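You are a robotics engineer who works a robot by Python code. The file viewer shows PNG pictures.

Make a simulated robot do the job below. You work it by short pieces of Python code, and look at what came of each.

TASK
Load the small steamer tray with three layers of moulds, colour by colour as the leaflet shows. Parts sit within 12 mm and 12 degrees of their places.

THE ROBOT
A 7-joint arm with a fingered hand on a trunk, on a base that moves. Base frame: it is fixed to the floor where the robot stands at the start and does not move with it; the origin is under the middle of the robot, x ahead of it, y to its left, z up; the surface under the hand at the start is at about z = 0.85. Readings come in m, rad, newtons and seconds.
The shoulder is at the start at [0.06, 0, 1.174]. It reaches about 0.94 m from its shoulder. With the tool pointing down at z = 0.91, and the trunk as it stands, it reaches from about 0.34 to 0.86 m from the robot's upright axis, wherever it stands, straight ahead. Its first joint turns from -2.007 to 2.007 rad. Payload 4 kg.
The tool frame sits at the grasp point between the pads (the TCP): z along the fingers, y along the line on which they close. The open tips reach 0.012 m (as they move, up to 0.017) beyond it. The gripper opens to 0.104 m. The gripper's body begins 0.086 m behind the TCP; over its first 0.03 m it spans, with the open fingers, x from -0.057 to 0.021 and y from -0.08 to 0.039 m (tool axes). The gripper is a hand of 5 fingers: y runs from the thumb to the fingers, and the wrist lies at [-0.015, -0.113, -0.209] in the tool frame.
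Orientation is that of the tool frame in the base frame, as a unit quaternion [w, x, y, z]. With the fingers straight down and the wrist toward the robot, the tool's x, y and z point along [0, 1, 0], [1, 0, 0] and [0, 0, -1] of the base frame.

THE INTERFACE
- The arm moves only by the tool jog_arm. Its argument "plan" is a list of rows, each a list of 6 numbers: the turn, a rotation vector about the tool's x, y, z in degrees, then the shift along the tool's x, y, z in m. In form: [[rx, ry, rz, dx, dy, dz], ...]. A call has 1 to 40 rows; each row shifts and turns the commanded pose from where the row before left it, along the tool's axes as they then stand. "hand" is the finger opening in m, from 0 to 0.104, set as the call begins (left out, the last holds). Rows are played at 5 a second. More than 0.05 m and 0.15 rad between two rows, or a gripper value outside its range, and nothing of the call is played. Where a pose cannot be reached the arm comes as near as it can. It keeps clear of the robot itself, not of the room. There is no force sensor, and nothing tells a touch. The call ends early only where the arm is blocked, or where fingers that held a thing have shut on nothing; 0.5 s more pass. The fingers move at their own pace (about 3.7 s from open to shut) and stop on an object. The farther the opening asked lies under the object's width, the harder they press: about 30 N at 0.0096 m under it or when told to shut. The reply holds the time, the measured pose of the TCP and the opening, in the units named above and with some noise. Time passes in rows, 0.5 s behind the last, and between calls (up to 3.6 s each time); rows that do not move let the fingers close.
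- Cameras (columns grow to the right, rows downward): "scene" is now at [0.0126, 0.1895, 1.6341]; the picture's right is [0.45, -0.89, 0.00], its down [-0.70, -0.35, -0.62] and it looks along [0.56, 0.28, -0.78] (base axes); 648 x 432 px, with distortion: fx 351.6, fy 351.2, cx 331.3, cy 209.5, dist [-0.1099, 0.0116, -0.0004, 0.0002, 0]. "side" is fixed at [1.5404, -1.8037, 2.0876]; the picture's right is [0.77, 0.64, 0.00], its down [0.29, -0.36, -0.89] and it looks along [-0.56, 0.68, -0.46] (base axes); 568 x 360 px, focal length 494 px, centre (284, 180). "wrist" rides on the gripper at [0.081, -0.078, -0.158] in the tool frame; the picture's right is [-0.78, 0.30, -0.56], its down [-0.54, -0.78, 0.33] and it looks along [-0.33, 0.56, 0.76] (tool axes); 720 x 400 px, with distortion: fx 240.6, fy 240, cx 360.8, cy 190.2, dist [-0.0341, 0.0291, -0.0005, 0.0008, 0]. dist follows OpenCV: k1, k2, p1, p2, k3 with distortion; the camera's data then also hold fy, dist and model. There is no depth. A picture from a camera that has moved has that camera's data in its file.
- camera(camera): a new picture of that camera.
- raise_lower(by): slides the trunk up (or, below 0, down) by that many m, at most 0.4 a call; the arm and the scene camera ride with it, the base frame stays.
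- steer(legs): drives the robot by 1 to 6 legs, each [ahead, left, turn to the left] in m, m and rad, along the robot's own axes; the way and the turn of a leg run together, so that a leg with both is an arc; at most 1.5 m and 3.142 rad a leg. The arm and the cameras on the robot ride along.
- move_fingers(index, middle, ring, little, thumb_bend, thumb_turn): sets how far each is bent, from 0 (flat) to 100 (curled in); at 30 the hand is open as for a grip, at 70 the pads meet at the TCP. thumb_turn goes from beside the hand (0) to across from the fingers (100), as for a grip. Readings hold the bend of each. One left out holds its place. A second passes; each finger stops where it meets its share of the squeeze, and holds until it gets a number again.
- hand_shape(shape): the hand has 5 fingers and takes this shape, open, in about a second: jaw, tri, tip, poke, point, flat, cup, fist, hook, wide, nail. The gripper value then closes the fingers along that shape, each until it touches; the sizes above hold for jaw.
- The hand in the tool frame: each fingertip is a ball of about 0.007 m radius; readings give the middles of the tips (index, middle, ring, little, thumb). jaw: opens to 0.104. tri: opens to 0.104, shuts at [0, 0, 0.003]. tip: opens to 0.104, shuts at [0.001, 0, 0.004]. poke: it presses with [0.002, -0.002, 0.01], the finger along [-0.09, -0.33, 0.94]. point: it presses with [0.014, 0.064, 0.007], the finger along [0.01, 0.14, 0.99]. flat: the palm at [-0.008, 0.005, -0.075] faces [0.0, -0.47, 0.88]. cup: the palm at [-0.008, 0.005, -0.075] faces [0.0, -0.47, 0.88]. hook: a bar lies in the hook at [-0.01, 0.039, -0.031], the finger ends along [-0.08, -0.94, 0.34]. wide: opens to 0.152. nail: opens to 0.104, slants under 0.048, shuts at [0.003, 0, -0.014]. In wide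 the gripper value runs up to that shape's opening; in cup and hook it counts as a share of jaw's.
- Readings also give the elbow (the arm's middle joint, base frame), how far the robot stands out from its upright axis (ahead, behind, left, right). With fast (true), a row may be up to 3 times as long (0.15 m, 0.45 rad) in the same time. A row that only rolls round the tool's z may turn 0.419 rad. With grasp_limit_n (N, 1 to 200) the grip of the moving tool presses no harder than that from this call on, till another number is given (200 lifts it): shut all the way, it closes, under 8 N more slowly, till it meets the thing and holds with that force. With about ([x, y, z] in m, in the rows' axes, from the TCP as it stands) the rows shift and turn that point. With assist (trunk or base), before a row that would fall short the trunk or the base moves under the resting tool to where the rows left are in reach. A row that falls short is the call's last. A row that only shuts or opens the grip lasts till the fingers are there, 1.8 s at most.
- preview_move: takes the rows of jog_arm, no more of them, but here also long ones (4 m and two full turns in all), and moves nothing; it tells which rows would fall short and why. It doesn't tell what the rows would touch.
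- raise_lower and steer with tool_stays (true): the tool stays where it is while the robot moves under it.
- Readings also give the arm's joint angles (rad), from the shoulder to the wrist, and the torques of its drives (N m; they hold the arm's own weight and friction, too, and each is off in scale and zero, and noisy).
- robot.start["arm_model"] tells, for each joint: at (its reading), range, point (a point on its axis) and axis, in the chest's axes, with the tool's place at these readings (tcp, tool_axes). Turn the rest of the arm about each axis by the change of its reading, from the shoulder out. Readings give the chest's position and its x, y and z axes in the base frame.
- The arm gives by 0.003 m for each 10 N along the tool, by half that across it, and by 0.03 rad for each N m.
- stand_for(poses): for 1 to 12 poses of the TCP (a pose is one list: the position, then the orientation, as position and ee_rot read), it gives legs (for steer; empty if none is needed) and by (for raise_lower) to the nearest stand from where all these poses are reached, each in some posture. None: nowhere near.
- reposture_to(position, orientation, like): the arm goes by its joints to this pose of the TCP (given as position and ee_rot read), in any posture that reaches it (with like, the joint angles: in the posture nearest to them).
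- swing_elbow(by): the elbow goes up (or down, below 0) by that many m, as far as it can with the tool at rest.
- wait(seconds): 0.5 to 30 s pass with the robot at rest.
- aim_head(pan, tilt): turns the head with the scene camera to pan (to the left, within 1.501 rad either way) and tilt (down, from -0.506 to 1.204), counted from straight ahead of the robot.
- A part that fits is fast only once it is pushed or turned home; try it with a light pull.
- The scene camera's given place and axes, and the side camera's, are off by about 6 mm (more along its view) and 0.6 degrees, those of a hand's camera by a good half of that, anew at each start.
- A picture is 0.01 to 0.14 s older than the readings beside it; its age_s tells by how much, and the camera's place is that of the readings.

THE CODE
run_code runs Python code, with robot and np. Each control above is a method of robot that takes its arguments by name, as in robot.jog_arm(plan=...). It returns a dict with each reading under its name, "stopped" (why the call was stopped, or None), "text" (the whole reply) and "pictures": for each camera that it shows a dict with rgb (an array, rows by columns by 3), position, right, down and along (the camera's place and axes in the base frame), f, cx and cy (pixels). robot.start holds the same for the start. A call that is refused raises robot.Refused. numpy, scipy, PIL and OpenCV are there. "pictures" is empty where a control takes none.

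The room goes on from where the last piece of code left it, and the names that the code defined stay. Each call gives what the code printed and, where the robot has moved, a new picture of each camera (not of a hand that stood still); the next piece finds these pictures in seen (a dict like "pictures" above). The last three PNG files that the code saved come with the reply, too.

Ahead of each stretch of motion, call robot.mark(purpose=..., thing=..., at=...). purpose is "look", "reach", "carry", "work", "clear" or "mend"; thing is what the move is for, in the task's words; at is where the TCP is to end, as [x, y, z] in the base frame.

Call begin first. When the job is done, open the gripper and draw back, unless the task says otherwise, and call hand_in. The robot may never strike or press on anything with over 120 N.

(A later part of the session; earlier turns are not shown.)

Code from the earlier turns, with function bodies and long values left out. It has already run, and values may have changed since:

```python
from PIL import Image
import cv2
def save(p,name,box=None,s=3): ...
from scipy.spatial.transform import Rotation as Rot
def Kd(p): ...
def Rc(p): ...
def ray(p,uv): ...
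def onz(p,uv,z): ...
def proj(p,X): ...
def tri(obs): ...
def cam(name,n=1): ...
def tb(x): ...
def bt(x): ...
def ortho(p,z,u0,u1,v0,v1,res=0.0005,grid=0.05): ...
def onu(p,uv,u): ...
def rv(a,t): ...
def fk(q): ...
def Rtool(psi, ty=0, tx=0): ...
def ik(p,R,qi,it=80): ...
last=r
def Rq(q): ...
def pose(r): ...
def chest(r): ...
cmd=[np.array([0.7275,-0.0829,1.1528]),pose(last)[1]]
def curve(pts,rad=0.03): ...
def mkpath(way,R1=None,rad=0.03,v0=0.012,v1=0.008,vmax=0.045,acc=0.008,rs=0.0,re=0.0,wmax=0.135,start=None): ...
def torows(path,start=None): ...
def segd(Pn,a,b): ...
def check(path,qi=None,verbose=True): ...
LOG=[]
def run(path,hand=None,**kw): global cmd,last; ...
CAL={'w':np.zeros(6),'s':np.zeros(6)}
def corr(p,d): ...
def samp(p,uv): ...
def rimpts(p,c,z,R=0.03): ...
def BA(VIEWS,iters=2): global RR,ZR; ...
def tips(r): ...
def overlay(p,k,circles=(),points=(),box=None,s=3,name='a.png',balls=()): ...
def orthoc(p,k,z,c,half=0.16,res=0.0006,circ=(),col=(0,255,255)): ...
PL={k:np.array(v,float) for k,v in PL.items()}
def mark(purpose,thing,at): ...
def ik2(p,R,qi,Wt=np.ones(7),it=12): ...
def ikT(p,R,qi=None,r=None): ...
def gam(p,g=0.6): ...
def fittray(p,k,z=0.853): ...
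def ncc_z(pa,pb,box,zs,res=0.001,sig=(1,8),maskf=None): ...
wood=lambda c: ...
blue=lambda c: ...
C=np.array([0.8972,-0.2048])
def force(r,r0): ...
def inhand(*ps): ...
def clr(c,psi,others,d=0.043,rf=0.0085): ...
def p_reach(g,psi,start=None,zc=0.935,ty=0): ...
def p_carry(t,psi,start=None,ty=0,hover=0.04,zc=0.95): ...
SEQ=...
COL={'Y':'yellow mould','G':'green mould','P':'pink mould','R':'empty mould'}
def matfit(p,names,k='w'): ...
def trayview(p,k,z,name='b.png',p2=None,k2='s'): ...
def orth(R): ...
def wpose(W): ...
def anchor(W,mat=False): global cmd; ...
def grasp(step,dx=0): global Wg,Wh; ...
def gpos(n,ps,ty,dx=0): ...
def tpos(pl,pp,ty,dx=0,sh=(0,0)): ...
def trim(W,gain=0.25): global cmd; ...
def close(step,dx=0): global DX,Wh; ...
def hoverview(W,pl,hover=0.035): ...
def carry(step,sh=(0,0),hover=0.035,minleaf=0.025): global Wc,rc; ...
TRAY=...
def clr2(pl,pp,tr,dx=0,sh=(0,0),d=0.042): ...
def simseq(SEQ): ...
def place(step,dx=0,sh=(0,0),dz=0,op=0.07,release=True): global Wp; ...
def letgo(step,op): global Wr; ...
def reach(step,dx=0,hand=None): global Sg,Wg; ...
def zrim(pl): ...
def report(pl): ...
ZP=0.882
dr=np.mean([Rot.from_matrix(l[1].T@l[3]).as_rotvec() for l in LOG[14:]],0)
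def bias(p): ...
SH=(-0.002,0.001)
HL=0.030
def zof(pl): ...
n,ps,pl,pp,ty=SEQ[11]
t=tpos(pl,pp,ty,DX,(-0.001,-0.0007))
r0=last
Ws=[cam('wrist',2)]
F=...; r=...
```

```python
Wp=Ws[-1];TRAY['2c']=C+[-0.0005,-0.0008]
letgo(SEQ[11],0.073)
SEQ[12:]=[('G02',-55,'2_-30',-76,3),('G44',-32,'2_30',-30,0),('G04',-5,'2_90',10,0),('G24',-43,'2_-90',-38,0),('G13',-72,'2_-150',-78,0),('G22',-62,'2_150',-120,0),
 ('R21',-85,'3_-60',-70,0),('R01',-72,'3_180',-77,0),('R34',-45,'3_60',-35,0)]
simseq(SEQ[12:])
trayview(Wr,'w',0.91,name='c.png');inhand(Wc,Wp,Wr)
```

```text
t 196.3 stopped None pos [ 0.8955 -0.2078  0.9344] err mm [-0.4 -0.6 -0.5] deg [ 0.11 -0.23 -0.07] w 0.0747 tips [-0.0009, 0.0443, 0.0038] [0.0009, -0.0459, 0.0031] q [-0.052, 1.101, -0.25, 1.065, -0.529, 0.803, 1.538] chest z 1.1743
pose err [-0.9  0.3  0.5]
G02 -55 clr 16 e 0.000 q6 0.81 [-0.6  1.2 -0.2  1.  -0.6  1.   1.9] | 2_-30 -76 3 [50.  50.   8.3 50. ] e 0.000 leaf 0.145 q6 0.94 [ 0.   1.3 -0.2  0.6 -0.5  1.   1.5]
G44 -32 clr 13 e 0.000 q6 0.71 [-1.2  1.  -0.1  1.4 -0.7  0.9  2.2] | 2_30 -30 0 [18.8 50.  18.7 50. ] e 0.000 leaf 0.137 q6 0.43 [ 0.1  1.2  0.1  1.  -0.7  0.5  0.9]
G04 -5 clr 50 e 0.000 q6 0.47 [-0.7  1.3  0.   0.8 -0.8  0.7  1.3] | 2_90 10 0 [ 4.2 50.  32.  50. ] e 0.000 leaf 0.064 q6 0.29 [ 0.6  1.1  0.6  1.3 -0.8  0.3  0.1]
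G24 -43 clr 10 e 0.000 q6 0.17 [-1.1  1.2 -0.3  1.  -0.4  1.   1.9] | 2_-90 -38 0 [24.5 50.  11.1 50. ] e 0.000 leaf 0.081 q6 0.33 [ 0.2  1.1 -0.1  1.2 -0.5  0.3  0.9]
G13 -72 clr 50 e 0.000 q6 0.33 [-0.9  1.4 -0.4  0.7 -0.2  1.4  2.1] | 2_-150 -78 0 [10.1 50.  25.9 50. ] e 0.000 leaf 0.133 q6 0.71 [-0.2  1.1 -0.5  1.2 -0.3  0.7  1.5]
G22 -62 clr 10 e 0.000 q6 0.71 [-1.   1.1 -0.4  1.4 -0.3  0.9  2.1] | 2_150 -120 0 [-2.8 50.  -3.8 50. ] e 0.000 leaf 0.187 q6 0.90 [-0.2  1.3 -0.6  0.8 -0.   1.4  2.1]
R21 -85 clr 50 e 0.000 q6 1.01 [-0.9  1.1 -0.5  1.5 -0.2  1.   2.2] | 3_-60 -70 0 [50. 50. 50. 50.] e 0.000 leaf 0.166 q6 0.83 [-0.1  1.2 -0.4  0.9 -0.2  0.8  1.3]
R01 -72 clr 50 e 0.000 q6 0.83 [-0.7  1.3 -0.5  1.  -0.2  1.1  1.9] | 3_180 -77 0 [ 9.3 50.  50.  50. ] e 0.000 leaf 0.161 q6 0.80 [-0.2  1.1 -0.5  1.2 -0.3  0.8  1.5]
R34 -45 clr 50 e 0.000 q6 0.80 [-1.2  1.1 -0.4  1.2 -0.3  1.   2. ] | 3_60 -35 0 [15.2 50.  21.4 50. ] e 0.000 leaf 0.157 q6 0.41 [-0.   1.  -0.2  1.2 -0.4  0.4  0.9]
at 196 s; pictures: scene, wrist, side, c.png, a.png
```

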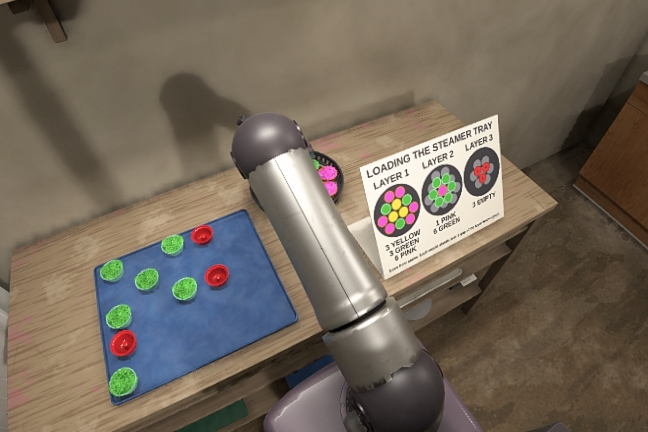

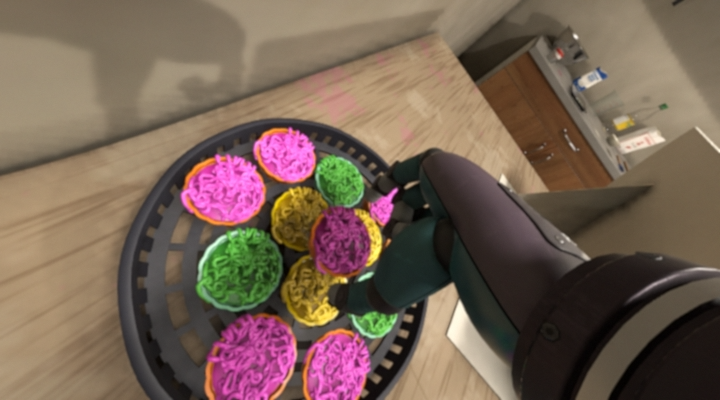

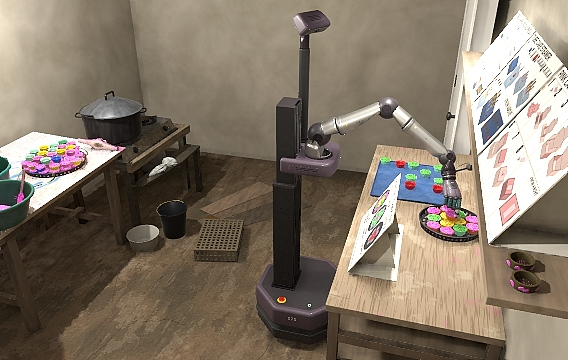

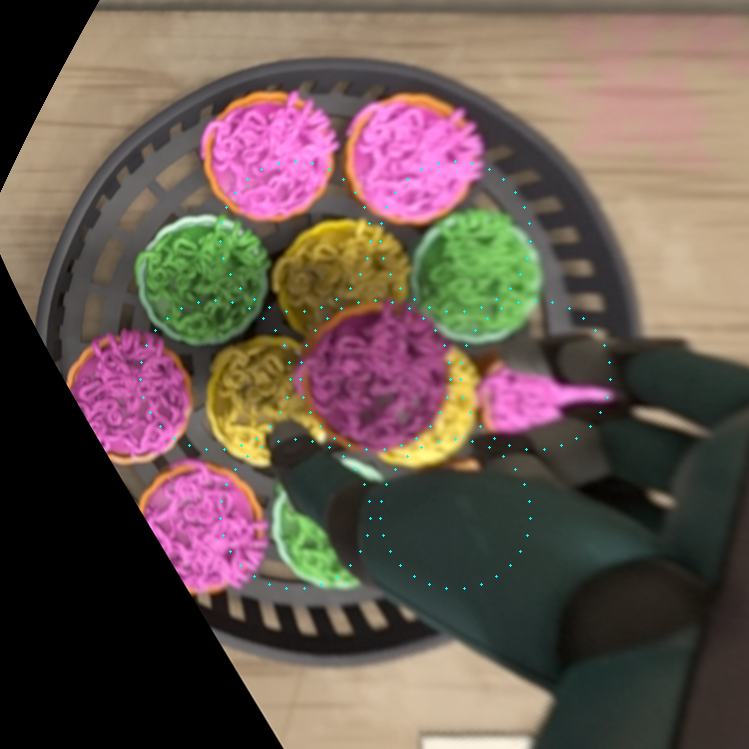

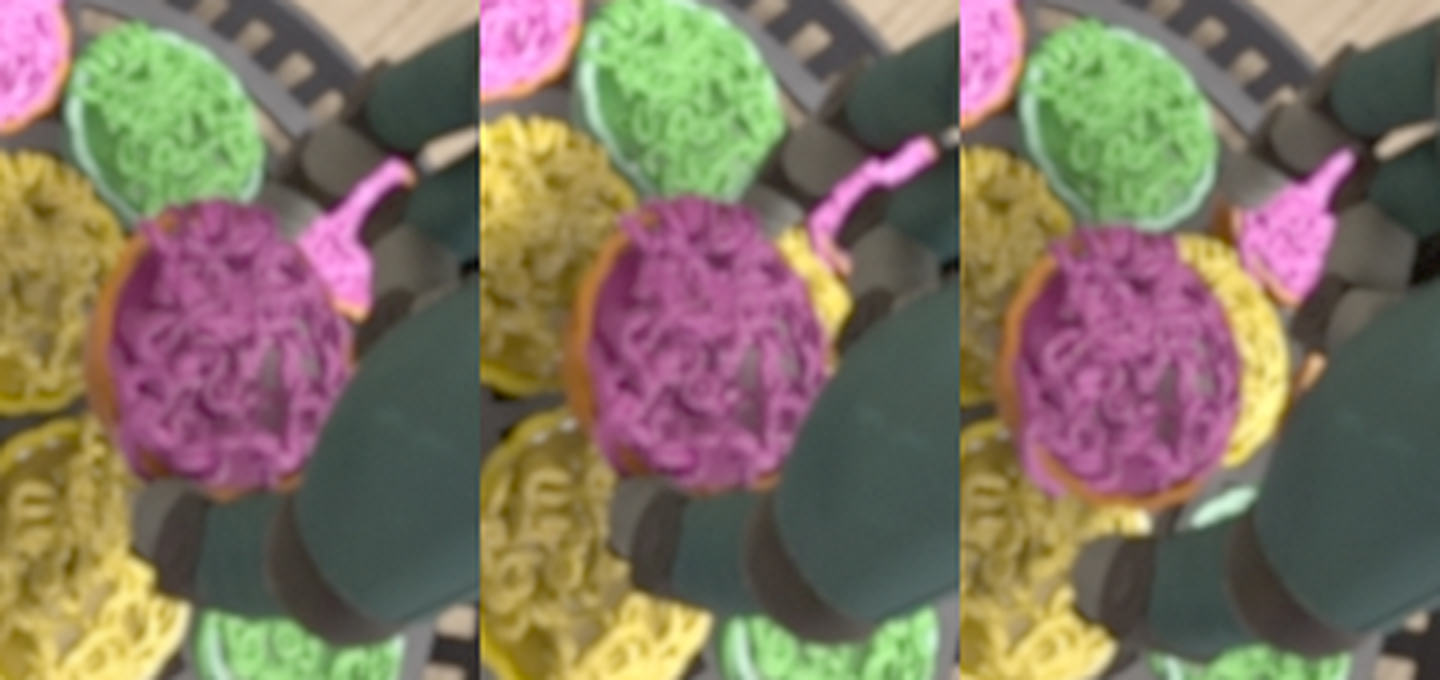

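```python
def overclear(pb):
    m=0.1
    for p,R in pb[:-1]:
        for k,c in TRAY.items():
            if np.linalg.norm(p[:2]-c)<0.058: m=min(m,p[2]-0.033-zrim(k))
    return m
def hoverview(W,pl,hover=0.035):
    z=zrim(pl)
    circ=[(C+v,0.030) for kk,v in PL.items() if abs(zof(kk)-z)<0.012]
    a=orthoc(gam(W,0.8),'w',z,C,half=0.13,res=0.0003,circ=circ)
    b=orthoc(gam(W,0.6),'w',wpose(W)[0][2]-0.0025,C+PL[pl],half=0.05,res=0.00025,circ=[(C+PL[pl],0.03)])
    c=cv2.resize(gam(W)['rgb'][160:320,290:430],(b.shape[1],a.shape[0]-b.shape[0]),interpolation=cv2.INTER_CUBIC)
    Image.fromarray(np.hstack([a,np.vstack([b,c])])).save('b.png')
def carry(step,sh=(0,0),hover=0.035,minleaf=0.025):
    global Wc,rc
    n,ps,pl,pp,ty=step;t=tpos(pl,pp,ty,DX,sh)
    pb=p_carry(t,pp,ty=ty,hover=hover);Q,e,l=check(pb);_,e2,l2=check(pb+[(t,Rtool(pp,ty))],verbose=False);print('leaf at place',round(l2,3),'over',round(overclear(pb),3))
    assert max(e,e2)<0.002 and min(l,l2)>minleaf and overclear(pb)>0.01
    txt=robot.preview_move(plan=torows(pb+[(t,Rtool(pp,ty))]))['text'];assert txt.startswith('every row'),txt
    mark('carry',COL[n[0]],t);rc=run(pb);Wc=cam('wrist',2);trim(Wc,0.0)
    hoverview(Wc,pl,hover)
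reach(SEQ[12]);report('2c')
close(SEQ[12]);carry(SEQ[12],sh=(0.0005,-0.001));inhand(Wg,Wh,Wc)
```

```text
rows 20 ikerr 0.0000 leaf clear 0.179 min|q6| 0.80 max dq 0.06 qend [-0.65  1.23 -0.2   0.97 -0.57  0.97  1.91]
t 201.2 stopped None pos [0.8432 0.1842 0.8827] err mm [0.7 0.7 0.2] deg [ 0.12  0.23 -0.08] w 0.0747 tips [-0.0009, 0.0443, 0.0038] [0.0009, -0.0459, 0.0031] q [-0.649, 1.22, -0.197, 0.983, -0.564, 0.965, 1.904] chest z 1.1746
matfit (array([-0.2, -1.4,  2.1]), 42)
pose err [ 0.4 -0.2  0.6]
t 203.1 stopped None pos [0.8431 0.1842 0.8826] err mm [ 0.6  0.8 -0. ] deg [ 0.12  0.23 -0.08] w 0.0516 tips [0.0002, 0.0322, 0.0035] [-0.0001, -0.0354, 0.0028] q [-0.649, 1.22, -0.197, 0.983, -0.564, 0.967, 1.906] chest z 1.1746
dx mm 0.1 (array([-0.8, -1.7,  1.4]), 30)
rows 19 ikerr 0.0000 leaf clear 0.157 min|q6| 0.93 max dq 0.07 qend [ 0.05  1.29 -0.22  0.63 -0.46  1.01  1.48]
leaf at place 0.144 over 0.026
t 208.1 stopped None pos [ 0.9544 -0.2389  0.9441] err mm [ 0.9  0.4 -3.3] deg [ 0.05 -0.14  0.16] w 0.0515 tips [0.0002, 0.0322, 0.0035] [-0.0001, -0.0354, 0.0028] q [0.037, 1.288, -0.241, 0.641, -0.436, 1.002, 1.477] chest z 1.1739
pose err [ 0.9  0.2 -2.2]
at 208 s; pictures: scene, wrist, side, c.png, b.png, a.png
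```

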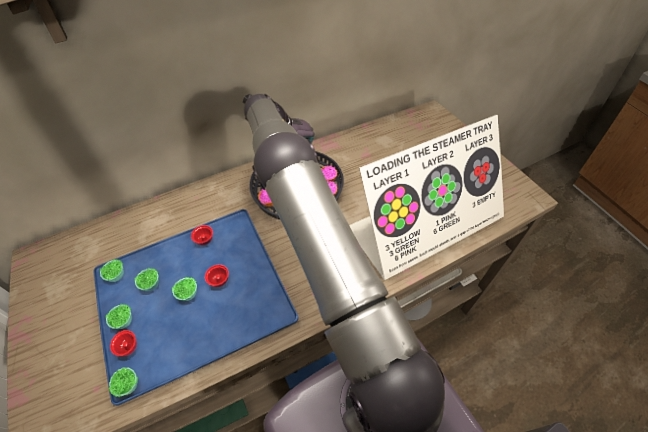

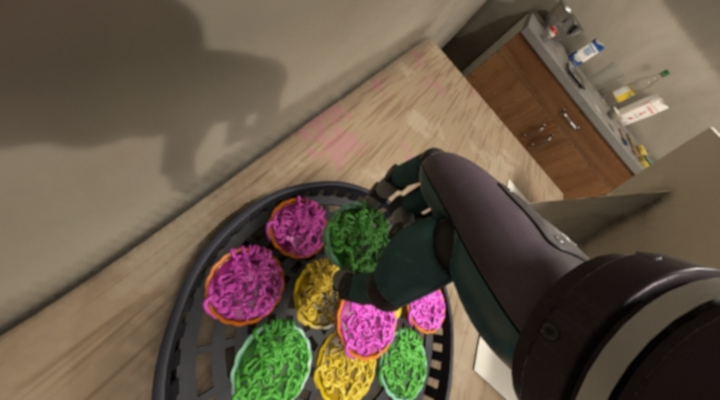

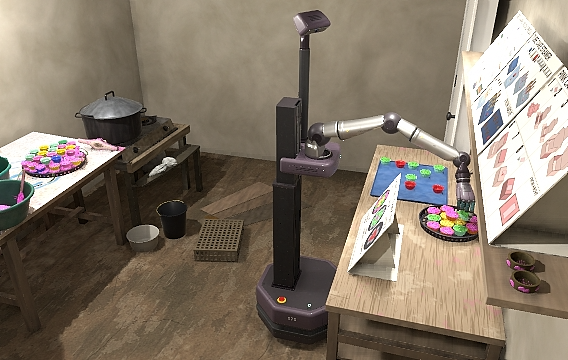

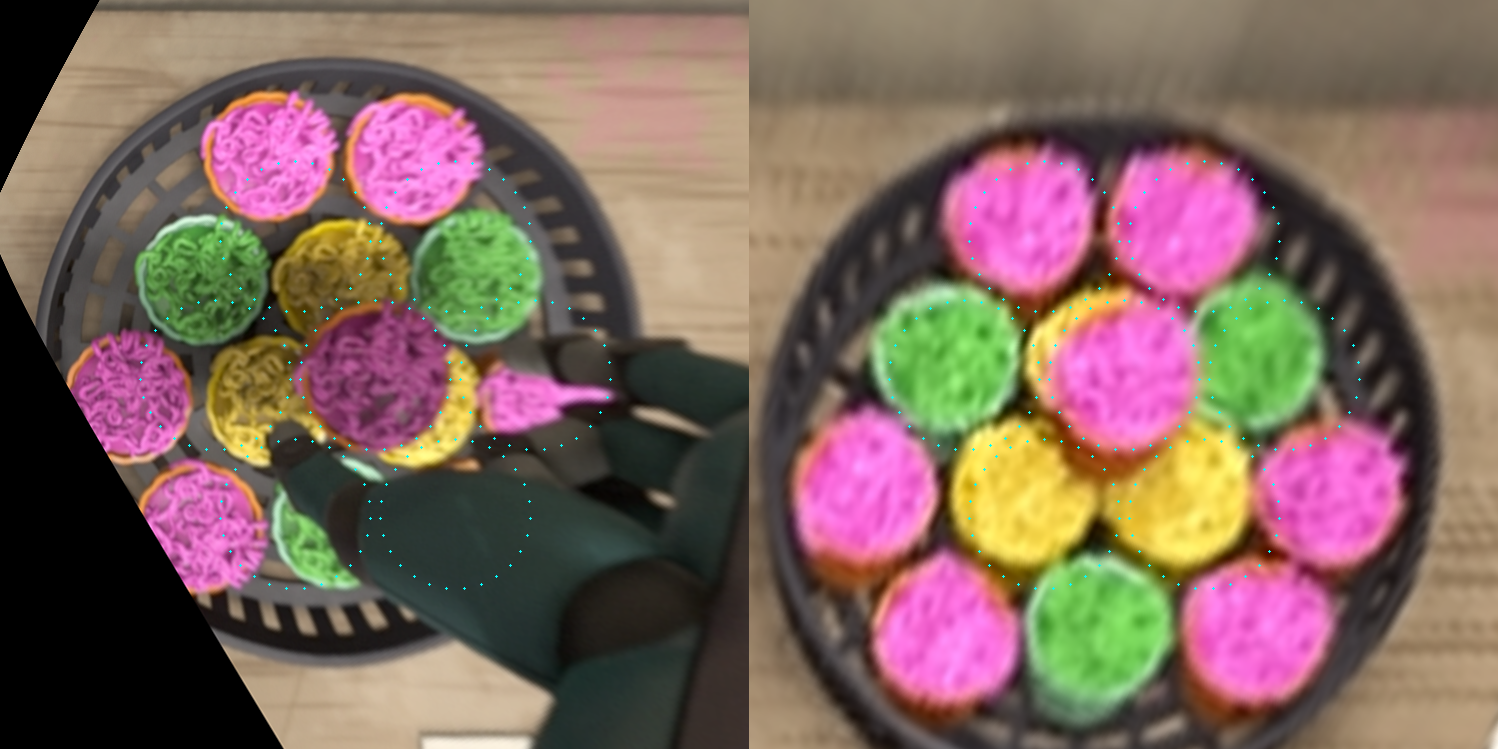

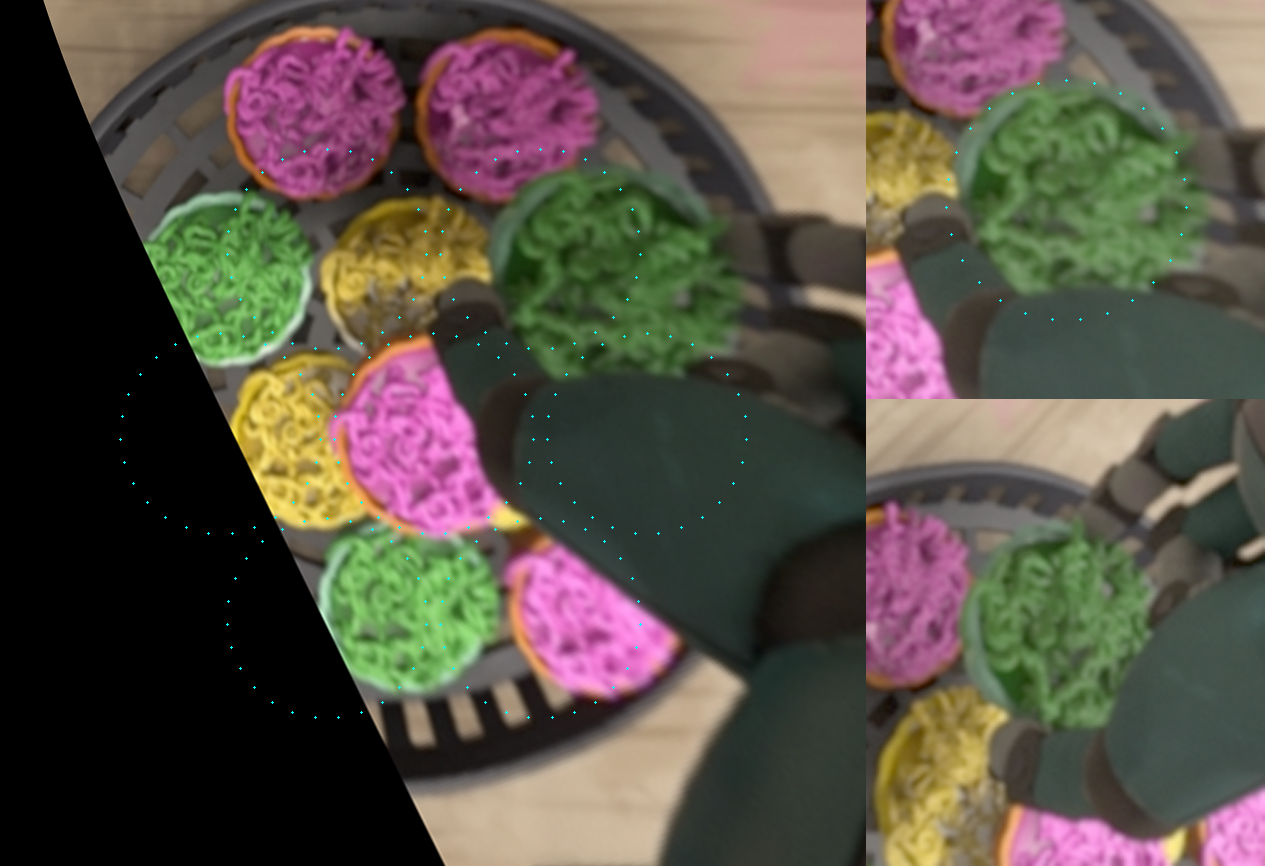

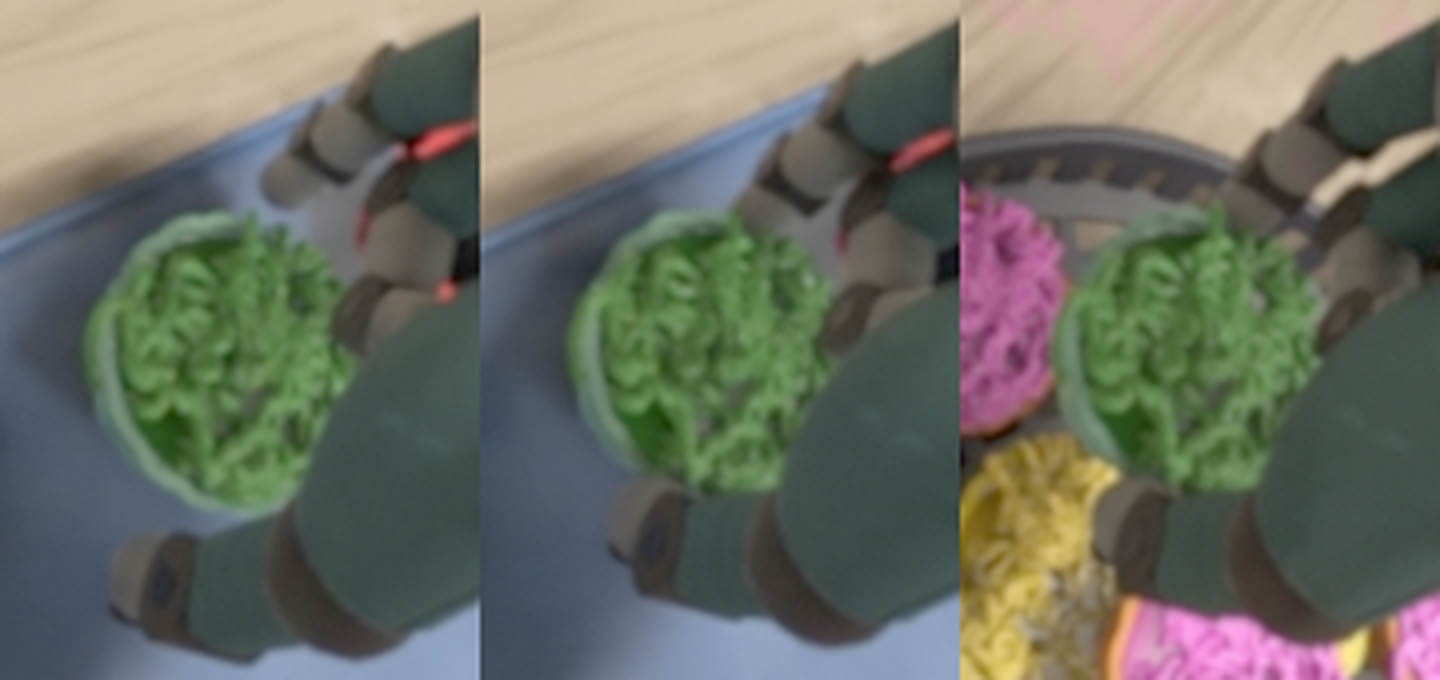

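```python
place(SEQ[12],DX,sh=(0.0,-0.0003),dz=0.0005,op=0.072)
reach(SEQ[13]);report('2_-30')
close(SEQ[13]);carry(SEQ[13],sh=(0.0003,0.0));inhand(Wg,Wh,Wc)
```

```text
t 209.6 stopped None pos [ 0.9531 -0.2387  0.9132] err mm [ 0.1 -0.2  0.3] deg [ 0.05 -0.14  0.16] w 0.0514 tips [0.0002, 0.0322, 0.0035] [-0.0001, -0.0354, 0.0028] q [0.031, 1.335, -0.25, 0.642, -0.436, 0.963, 1.508] chest z 1.1739
force (array([ 1.1, -0.5, -0.4]), array([-0.17, -0.07,  0.03,  0.43,  0.01,  0.02, -0.01]))
t 211.5 stopped None pos [ 0.953  -0.2381  0.9389] err mm [0.1 0.5 1. ] deg [ 0.05 -0.14  0.16] w 0.0755 tips [-0.0003, 0.0429, 0.0044] [0.0, -0.0443, 0.0038] q [0.031, 1.29, -0.25, 0.658, -0.431, 0.986, 1.485] chest z 1.1739
pose err [0.1 0.8 1.4]
rows 27 ikerr 0.0000 leaf clear 0.162 min|q6| 0.71 max dq 0.12 qend [-1.27  1.02 -0.15  1.44 -0.65  0.94  2.21]
t 218.0 stopped None pos [0.5413 0.3656 0.8818] err mm [ 0.4  0.5 -0.4] deg [-0.11 -0.03 -0.32] w 0.0755 tips [-0.0003, 0.0429, 0.0044] [0.0, -0.0443, 0.0038] q [-1.246, 1.009, -0.115, 1.443, -0.684, 0.946, 2.231] chest z 1.1738
matfit (array([-0.3, -0.4, -0.3]), 69)
pose err [ 0.1  0.1 -0.9]
t 220.0 stopped None pos [0.5413 0.3655 0.8818] err mm [ 0.3  0.4 -0.2] deg [-0.11 -0.03 -0.32] w 0.0503 tips [0.0003, 0.0292, 0.0032] [-0.0001, -0.0357, 0.0029] q [-1.246, 1.009, -0.115, 1.443, -0.684, 0.946, 2.231] chest z 1.1738
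dx mm 0.4 (array([ 0.3, -0.9, -1. ]), 53)
rows 24 ikerr 0.0000 leaf clear 0.149 min|q6| 0.43 max dq 0.11 qend [ 0.16  1.1   0.1   0.99 -0.67  0.53  0.89]
leaf at place 0.136 over 0.043
t 225.4 stopped None pos [ 0.9545 -0.1744  0.9483] err mm [-0.1 -1.3  1.1] deg [ 0.07  0.14 -0.05] w 0.0503 tips [0.0003, 0.0292, 0.0032] [-0.0001, -0.0357, 0.0029] q [0.15, 1.089, 0.079, 1.016, -0.648, 0.518, 0.885] chest z 1.1733
pose err [ 0.1 -1.3  1.3]
at 225 s; pictures: scene, wrist, side, c.png, b.png, a.png
```

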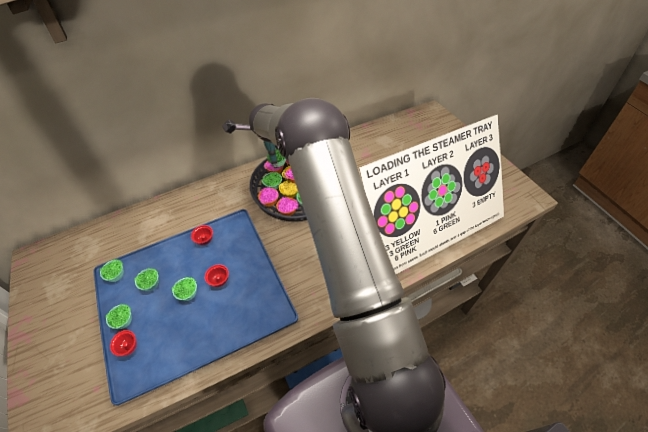

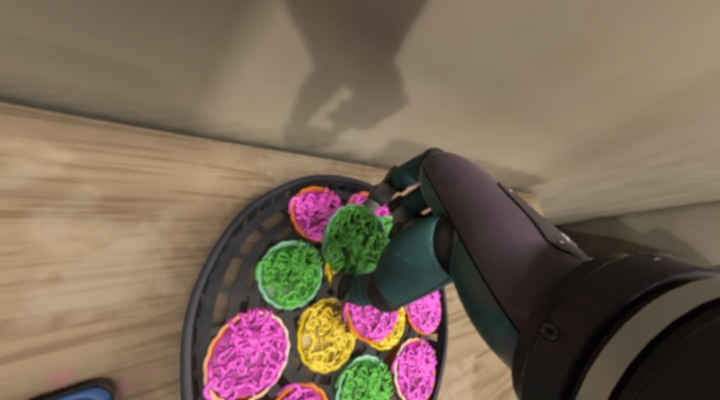

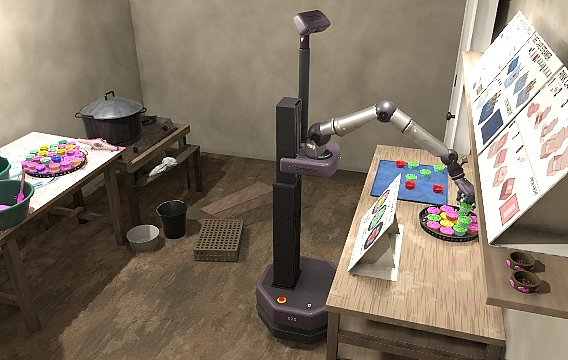

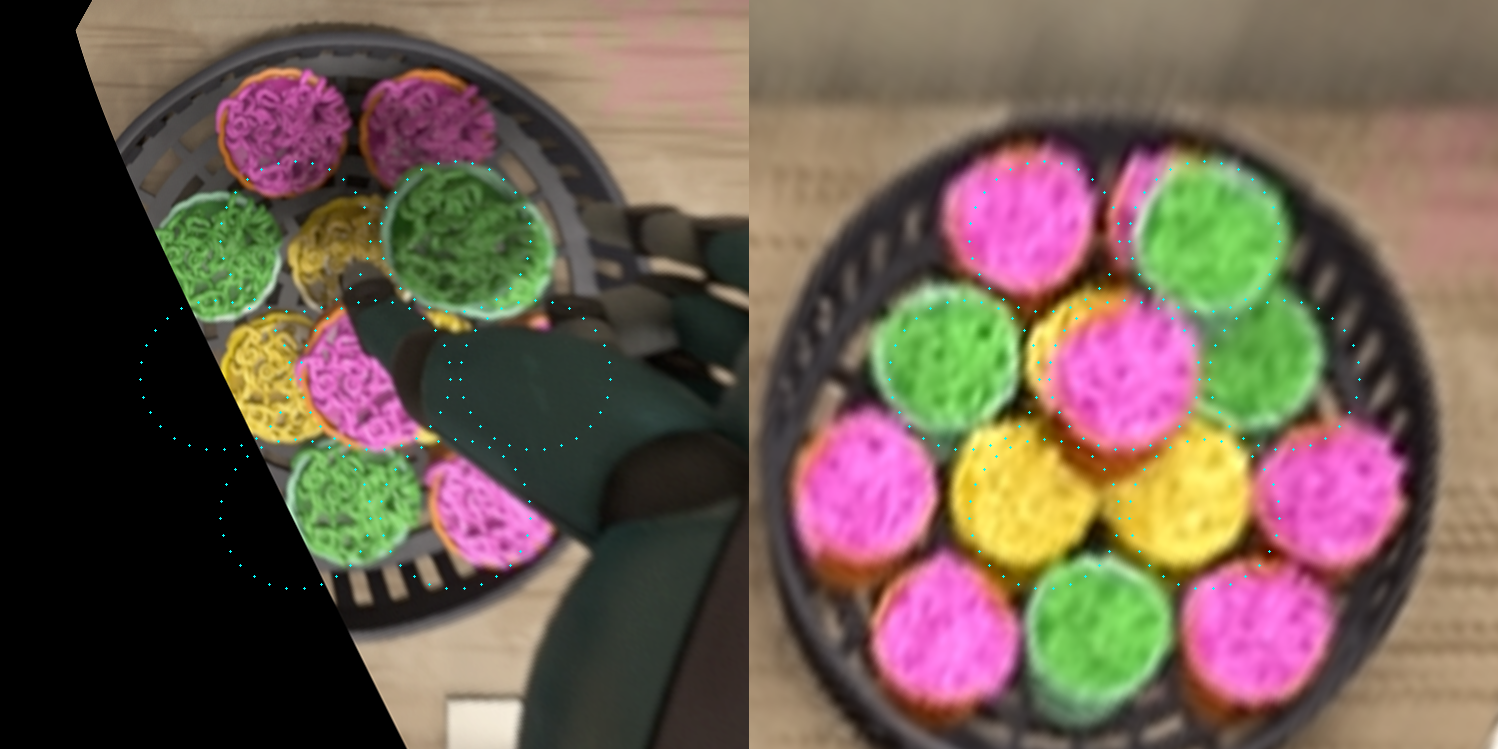

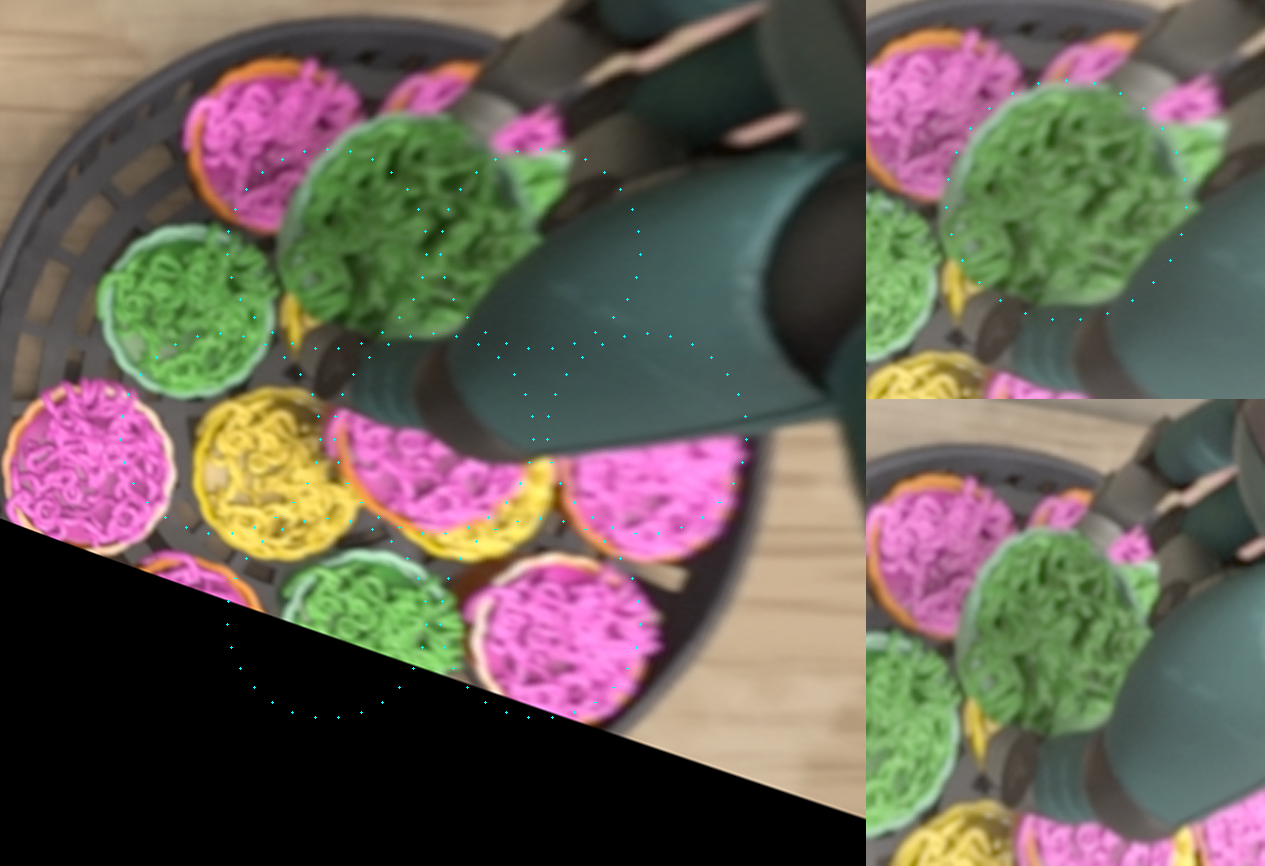

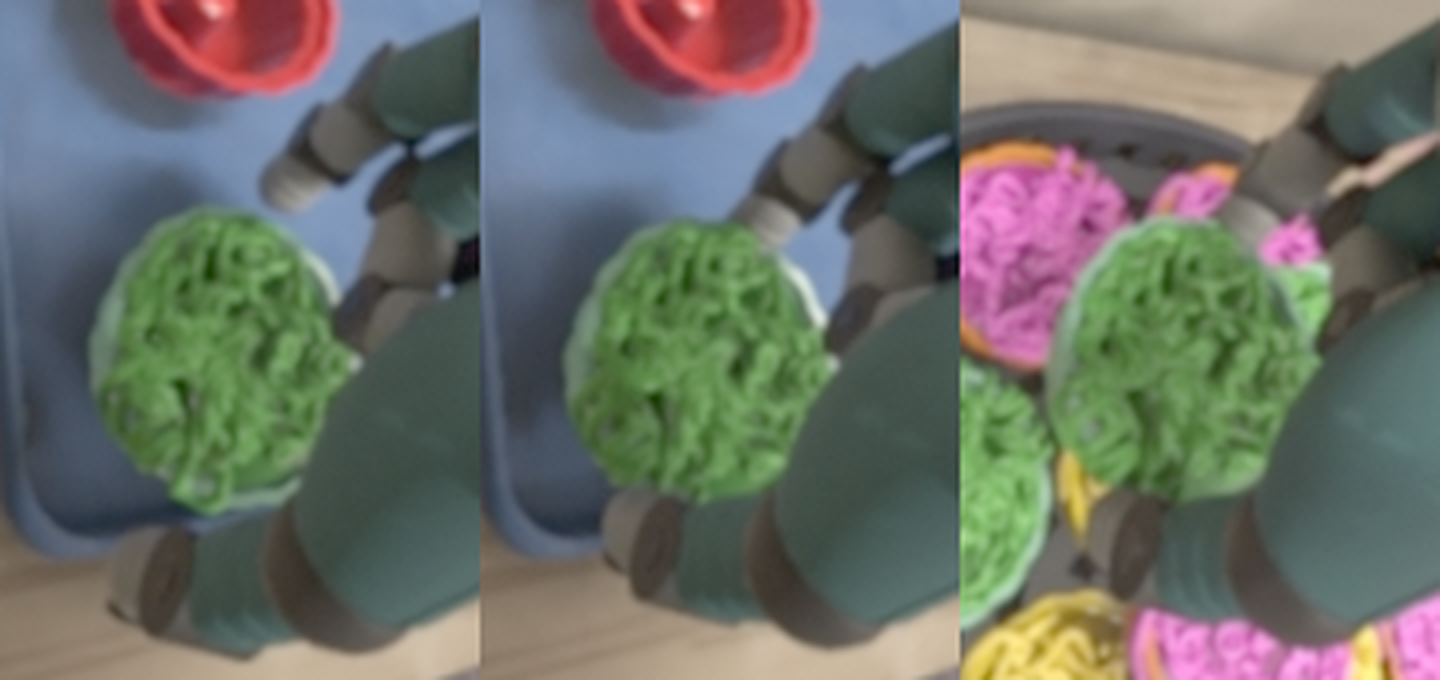

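```python
c=C+PL['2_-30']
def crop_at(p,k,X,half,s,circles=()):
    pc=corr(p,CAL[k]) if k in CAL else p
    uv=proj(pc,tb(X))[0];box=(int(uv[0]-half),int(uv[1]-half),int(uv[0]-half)+2*half,int(uv[1]-half)+2*half)
    overlay(gam(p,0.8),k,circles,box=box,s=s,name='/tmp/x.png');return np.array(Image.open('/tmp/x.png'))
cir=[(np.r_[c,0.91],0.03)]
Image.fromarray(np.hstack([crop_at(Wp,'w',np.r_[c,0.905],60,6,cir),crop_at(Wr,'w',np.r_[c,0.905],60,6,cir)])).save('a.png')
Image.fromarray(np.hstack([crop_at(Sg,'s',np.r_[c,0.905],24,15,cir),crop_at(Wg,'w',np.r_[c,0.905],24,15,cir)])).save('b.png')
Image.fromarray(np.hstack([crop_at(cam('side',3),'d',np.r_[c,0.905],24,15),crop_at(Wh,'w',np.r_[c,0.905],24,15)])).save('c.png')
```

```text
at 225 s; pictures: b.png, x.png, c.png
```

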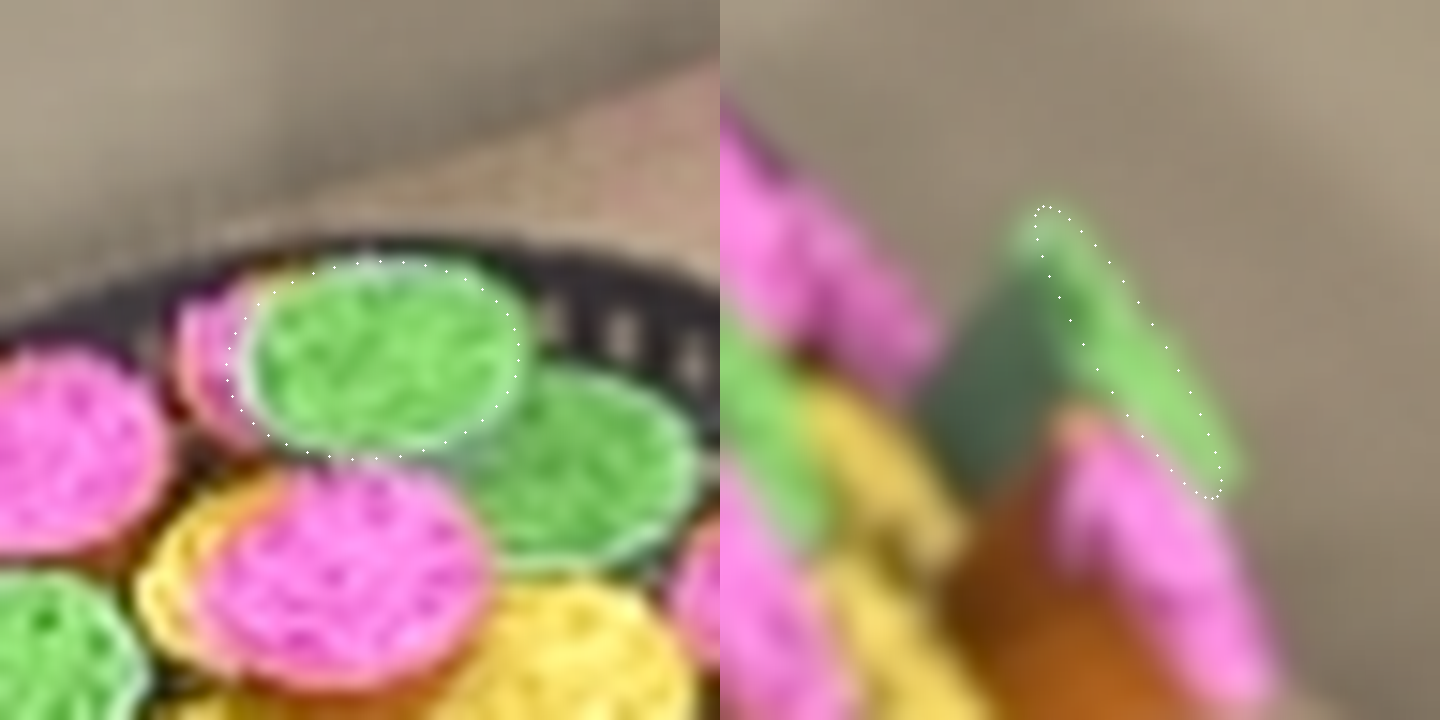

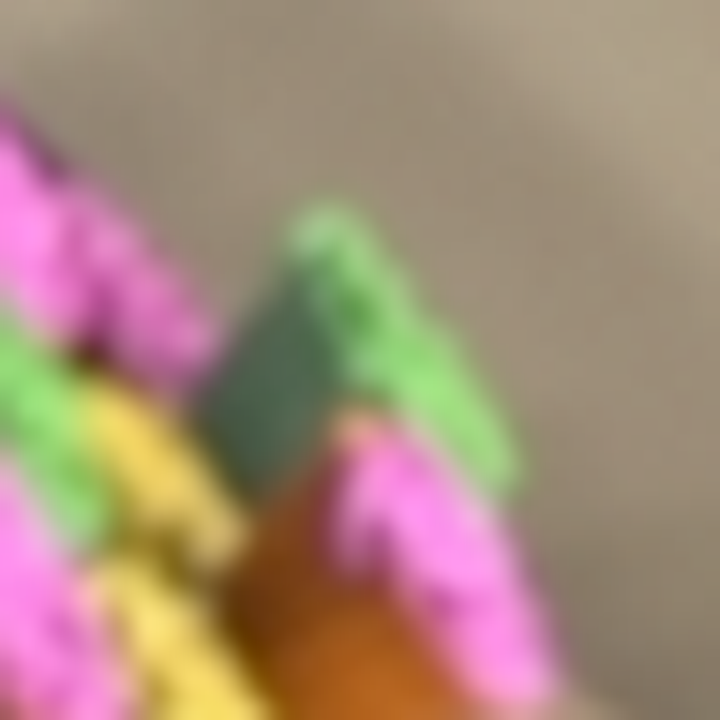

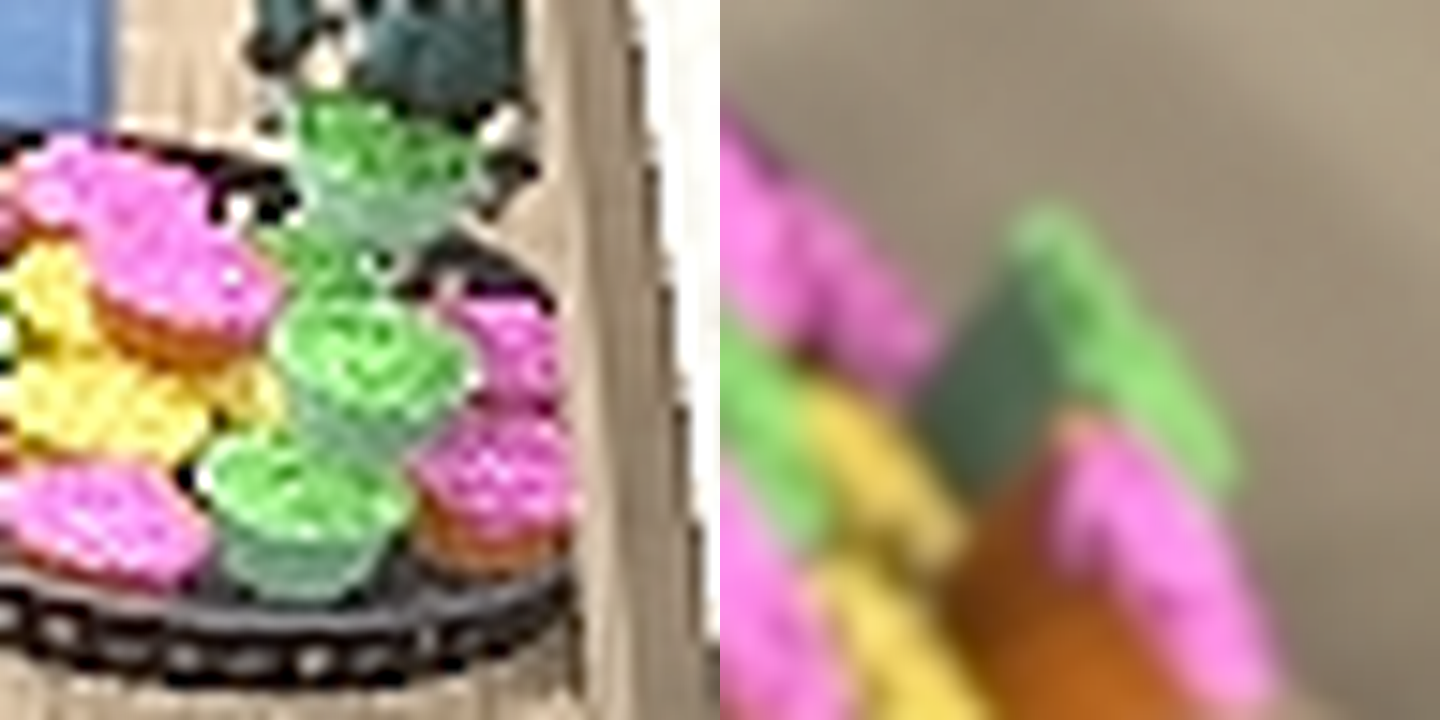

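```python
place(SEQ[13],DX,sh=(0.0005,0.0),dz=-0.0008,op=0.072)
reach(SEQ[14]);report('2_30')
close(SEQ[14]);carry(SEQ[14],sh=(0.0,0.0005));inhand(Wg,Wh,Wc)
```

```text
t 227.2 stopped None pos [ 0.9547 -0.1743  0.9107] err mm [-0.1 -1.1 -0.7] deg [ 0.11  0.04 -0.05] w 0.0503 tips [0.0003, 0.0292, 0.0032] [-0.0001, -0.0357, 0.0029] q [0.131, 1.154, 0.04, 1.004, -0.656, 0.464, 0.925] chest z 1.1732
force (array([-1.4,  0.5,  1.5]), array([ 0.12,  0.76, -0.26, -0.11,  0.14,  0.1 ,  0.  ]))
t 229.1 stopped None pos [ 0.9555 -0.1729  0.9371] err mm [0.7 0.3 0.7] deg [ 0.11  0.04 -0.05] w 0.0746 tips [0.0007, 0.0424, 0.0032] [0.0006, -0.0443, 0.003] q [0.152, 1.11, 0.084, 1.009, -0.675, 0.506, 0.913] chest z 1.1732
pose err [0.6 0.1 0.9]
rows 23 ikerr 0.0000 leaf clear 0.152 min|q6| 0.50 max dq 0.07 qend [-0.68  1.29  0.04  0.82 -0.79  0.7   1.31]
t 234.2 stopped None pos [0.84   0.3488 0.8812] err mm [ 0.6 -0.5 -1. ] deg [ 0.    0.   -0.26] w 0.0746 tips [0.0007, 0.0424, 0.0032] [0.0006, -0.0443, 0.003] q [-0.672, 1.286, 0.052, 0.822, -0.805, 0.703, 1.321] chest z 1.174
matfit (array([-2.9,  0.9,  4.1]), 33)
pose err [ 0.4 -0.7 -0.7]
t 236.3 stopped None pos [0.8401 0.3488 0.881 ] err mm [ 0.7 -0.3 -1.1] deg [ 0.    0.   -0.26] w 0.0508 tips [-0.0001, 0.0298, 0.0044] [0.0001, -0.0365, 0.0027] q [-0.672, 1.286, 0.052, 0.822, -0.805, 0.703, 1.321] chest z 1.174
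dx mm -0.3 (array([-2. , -4.3,  0. ]), 19)
rows 20 ikerr 0.0000 leaf clear 0.083 min|q6| 0.29 max dq 0.13 qend [ 0.59  1.08  0.69  1.28 -0.77  0.38  0.08]
leaf at place 0.064 over 0.043
t 241.7 stopped None pos [ 0.8984 -0.1413  0.9475] err mm [-0.6 -1.1  0.3] deg [ 0.2   0.3  -0.12] w 0.0507 tips [-0.0001, 0.0298, 0.0044] [0.0001, -0.0365, 0.0027] q [0.588, 1.077, 0.681, 1.288, -0.766, 0.375, 0.086] chest z 1.1752
pose err [-1.  -0.7  0.2]
at 242 s; pictures: scene, wrist, side, c.png, b.png, a.png
```

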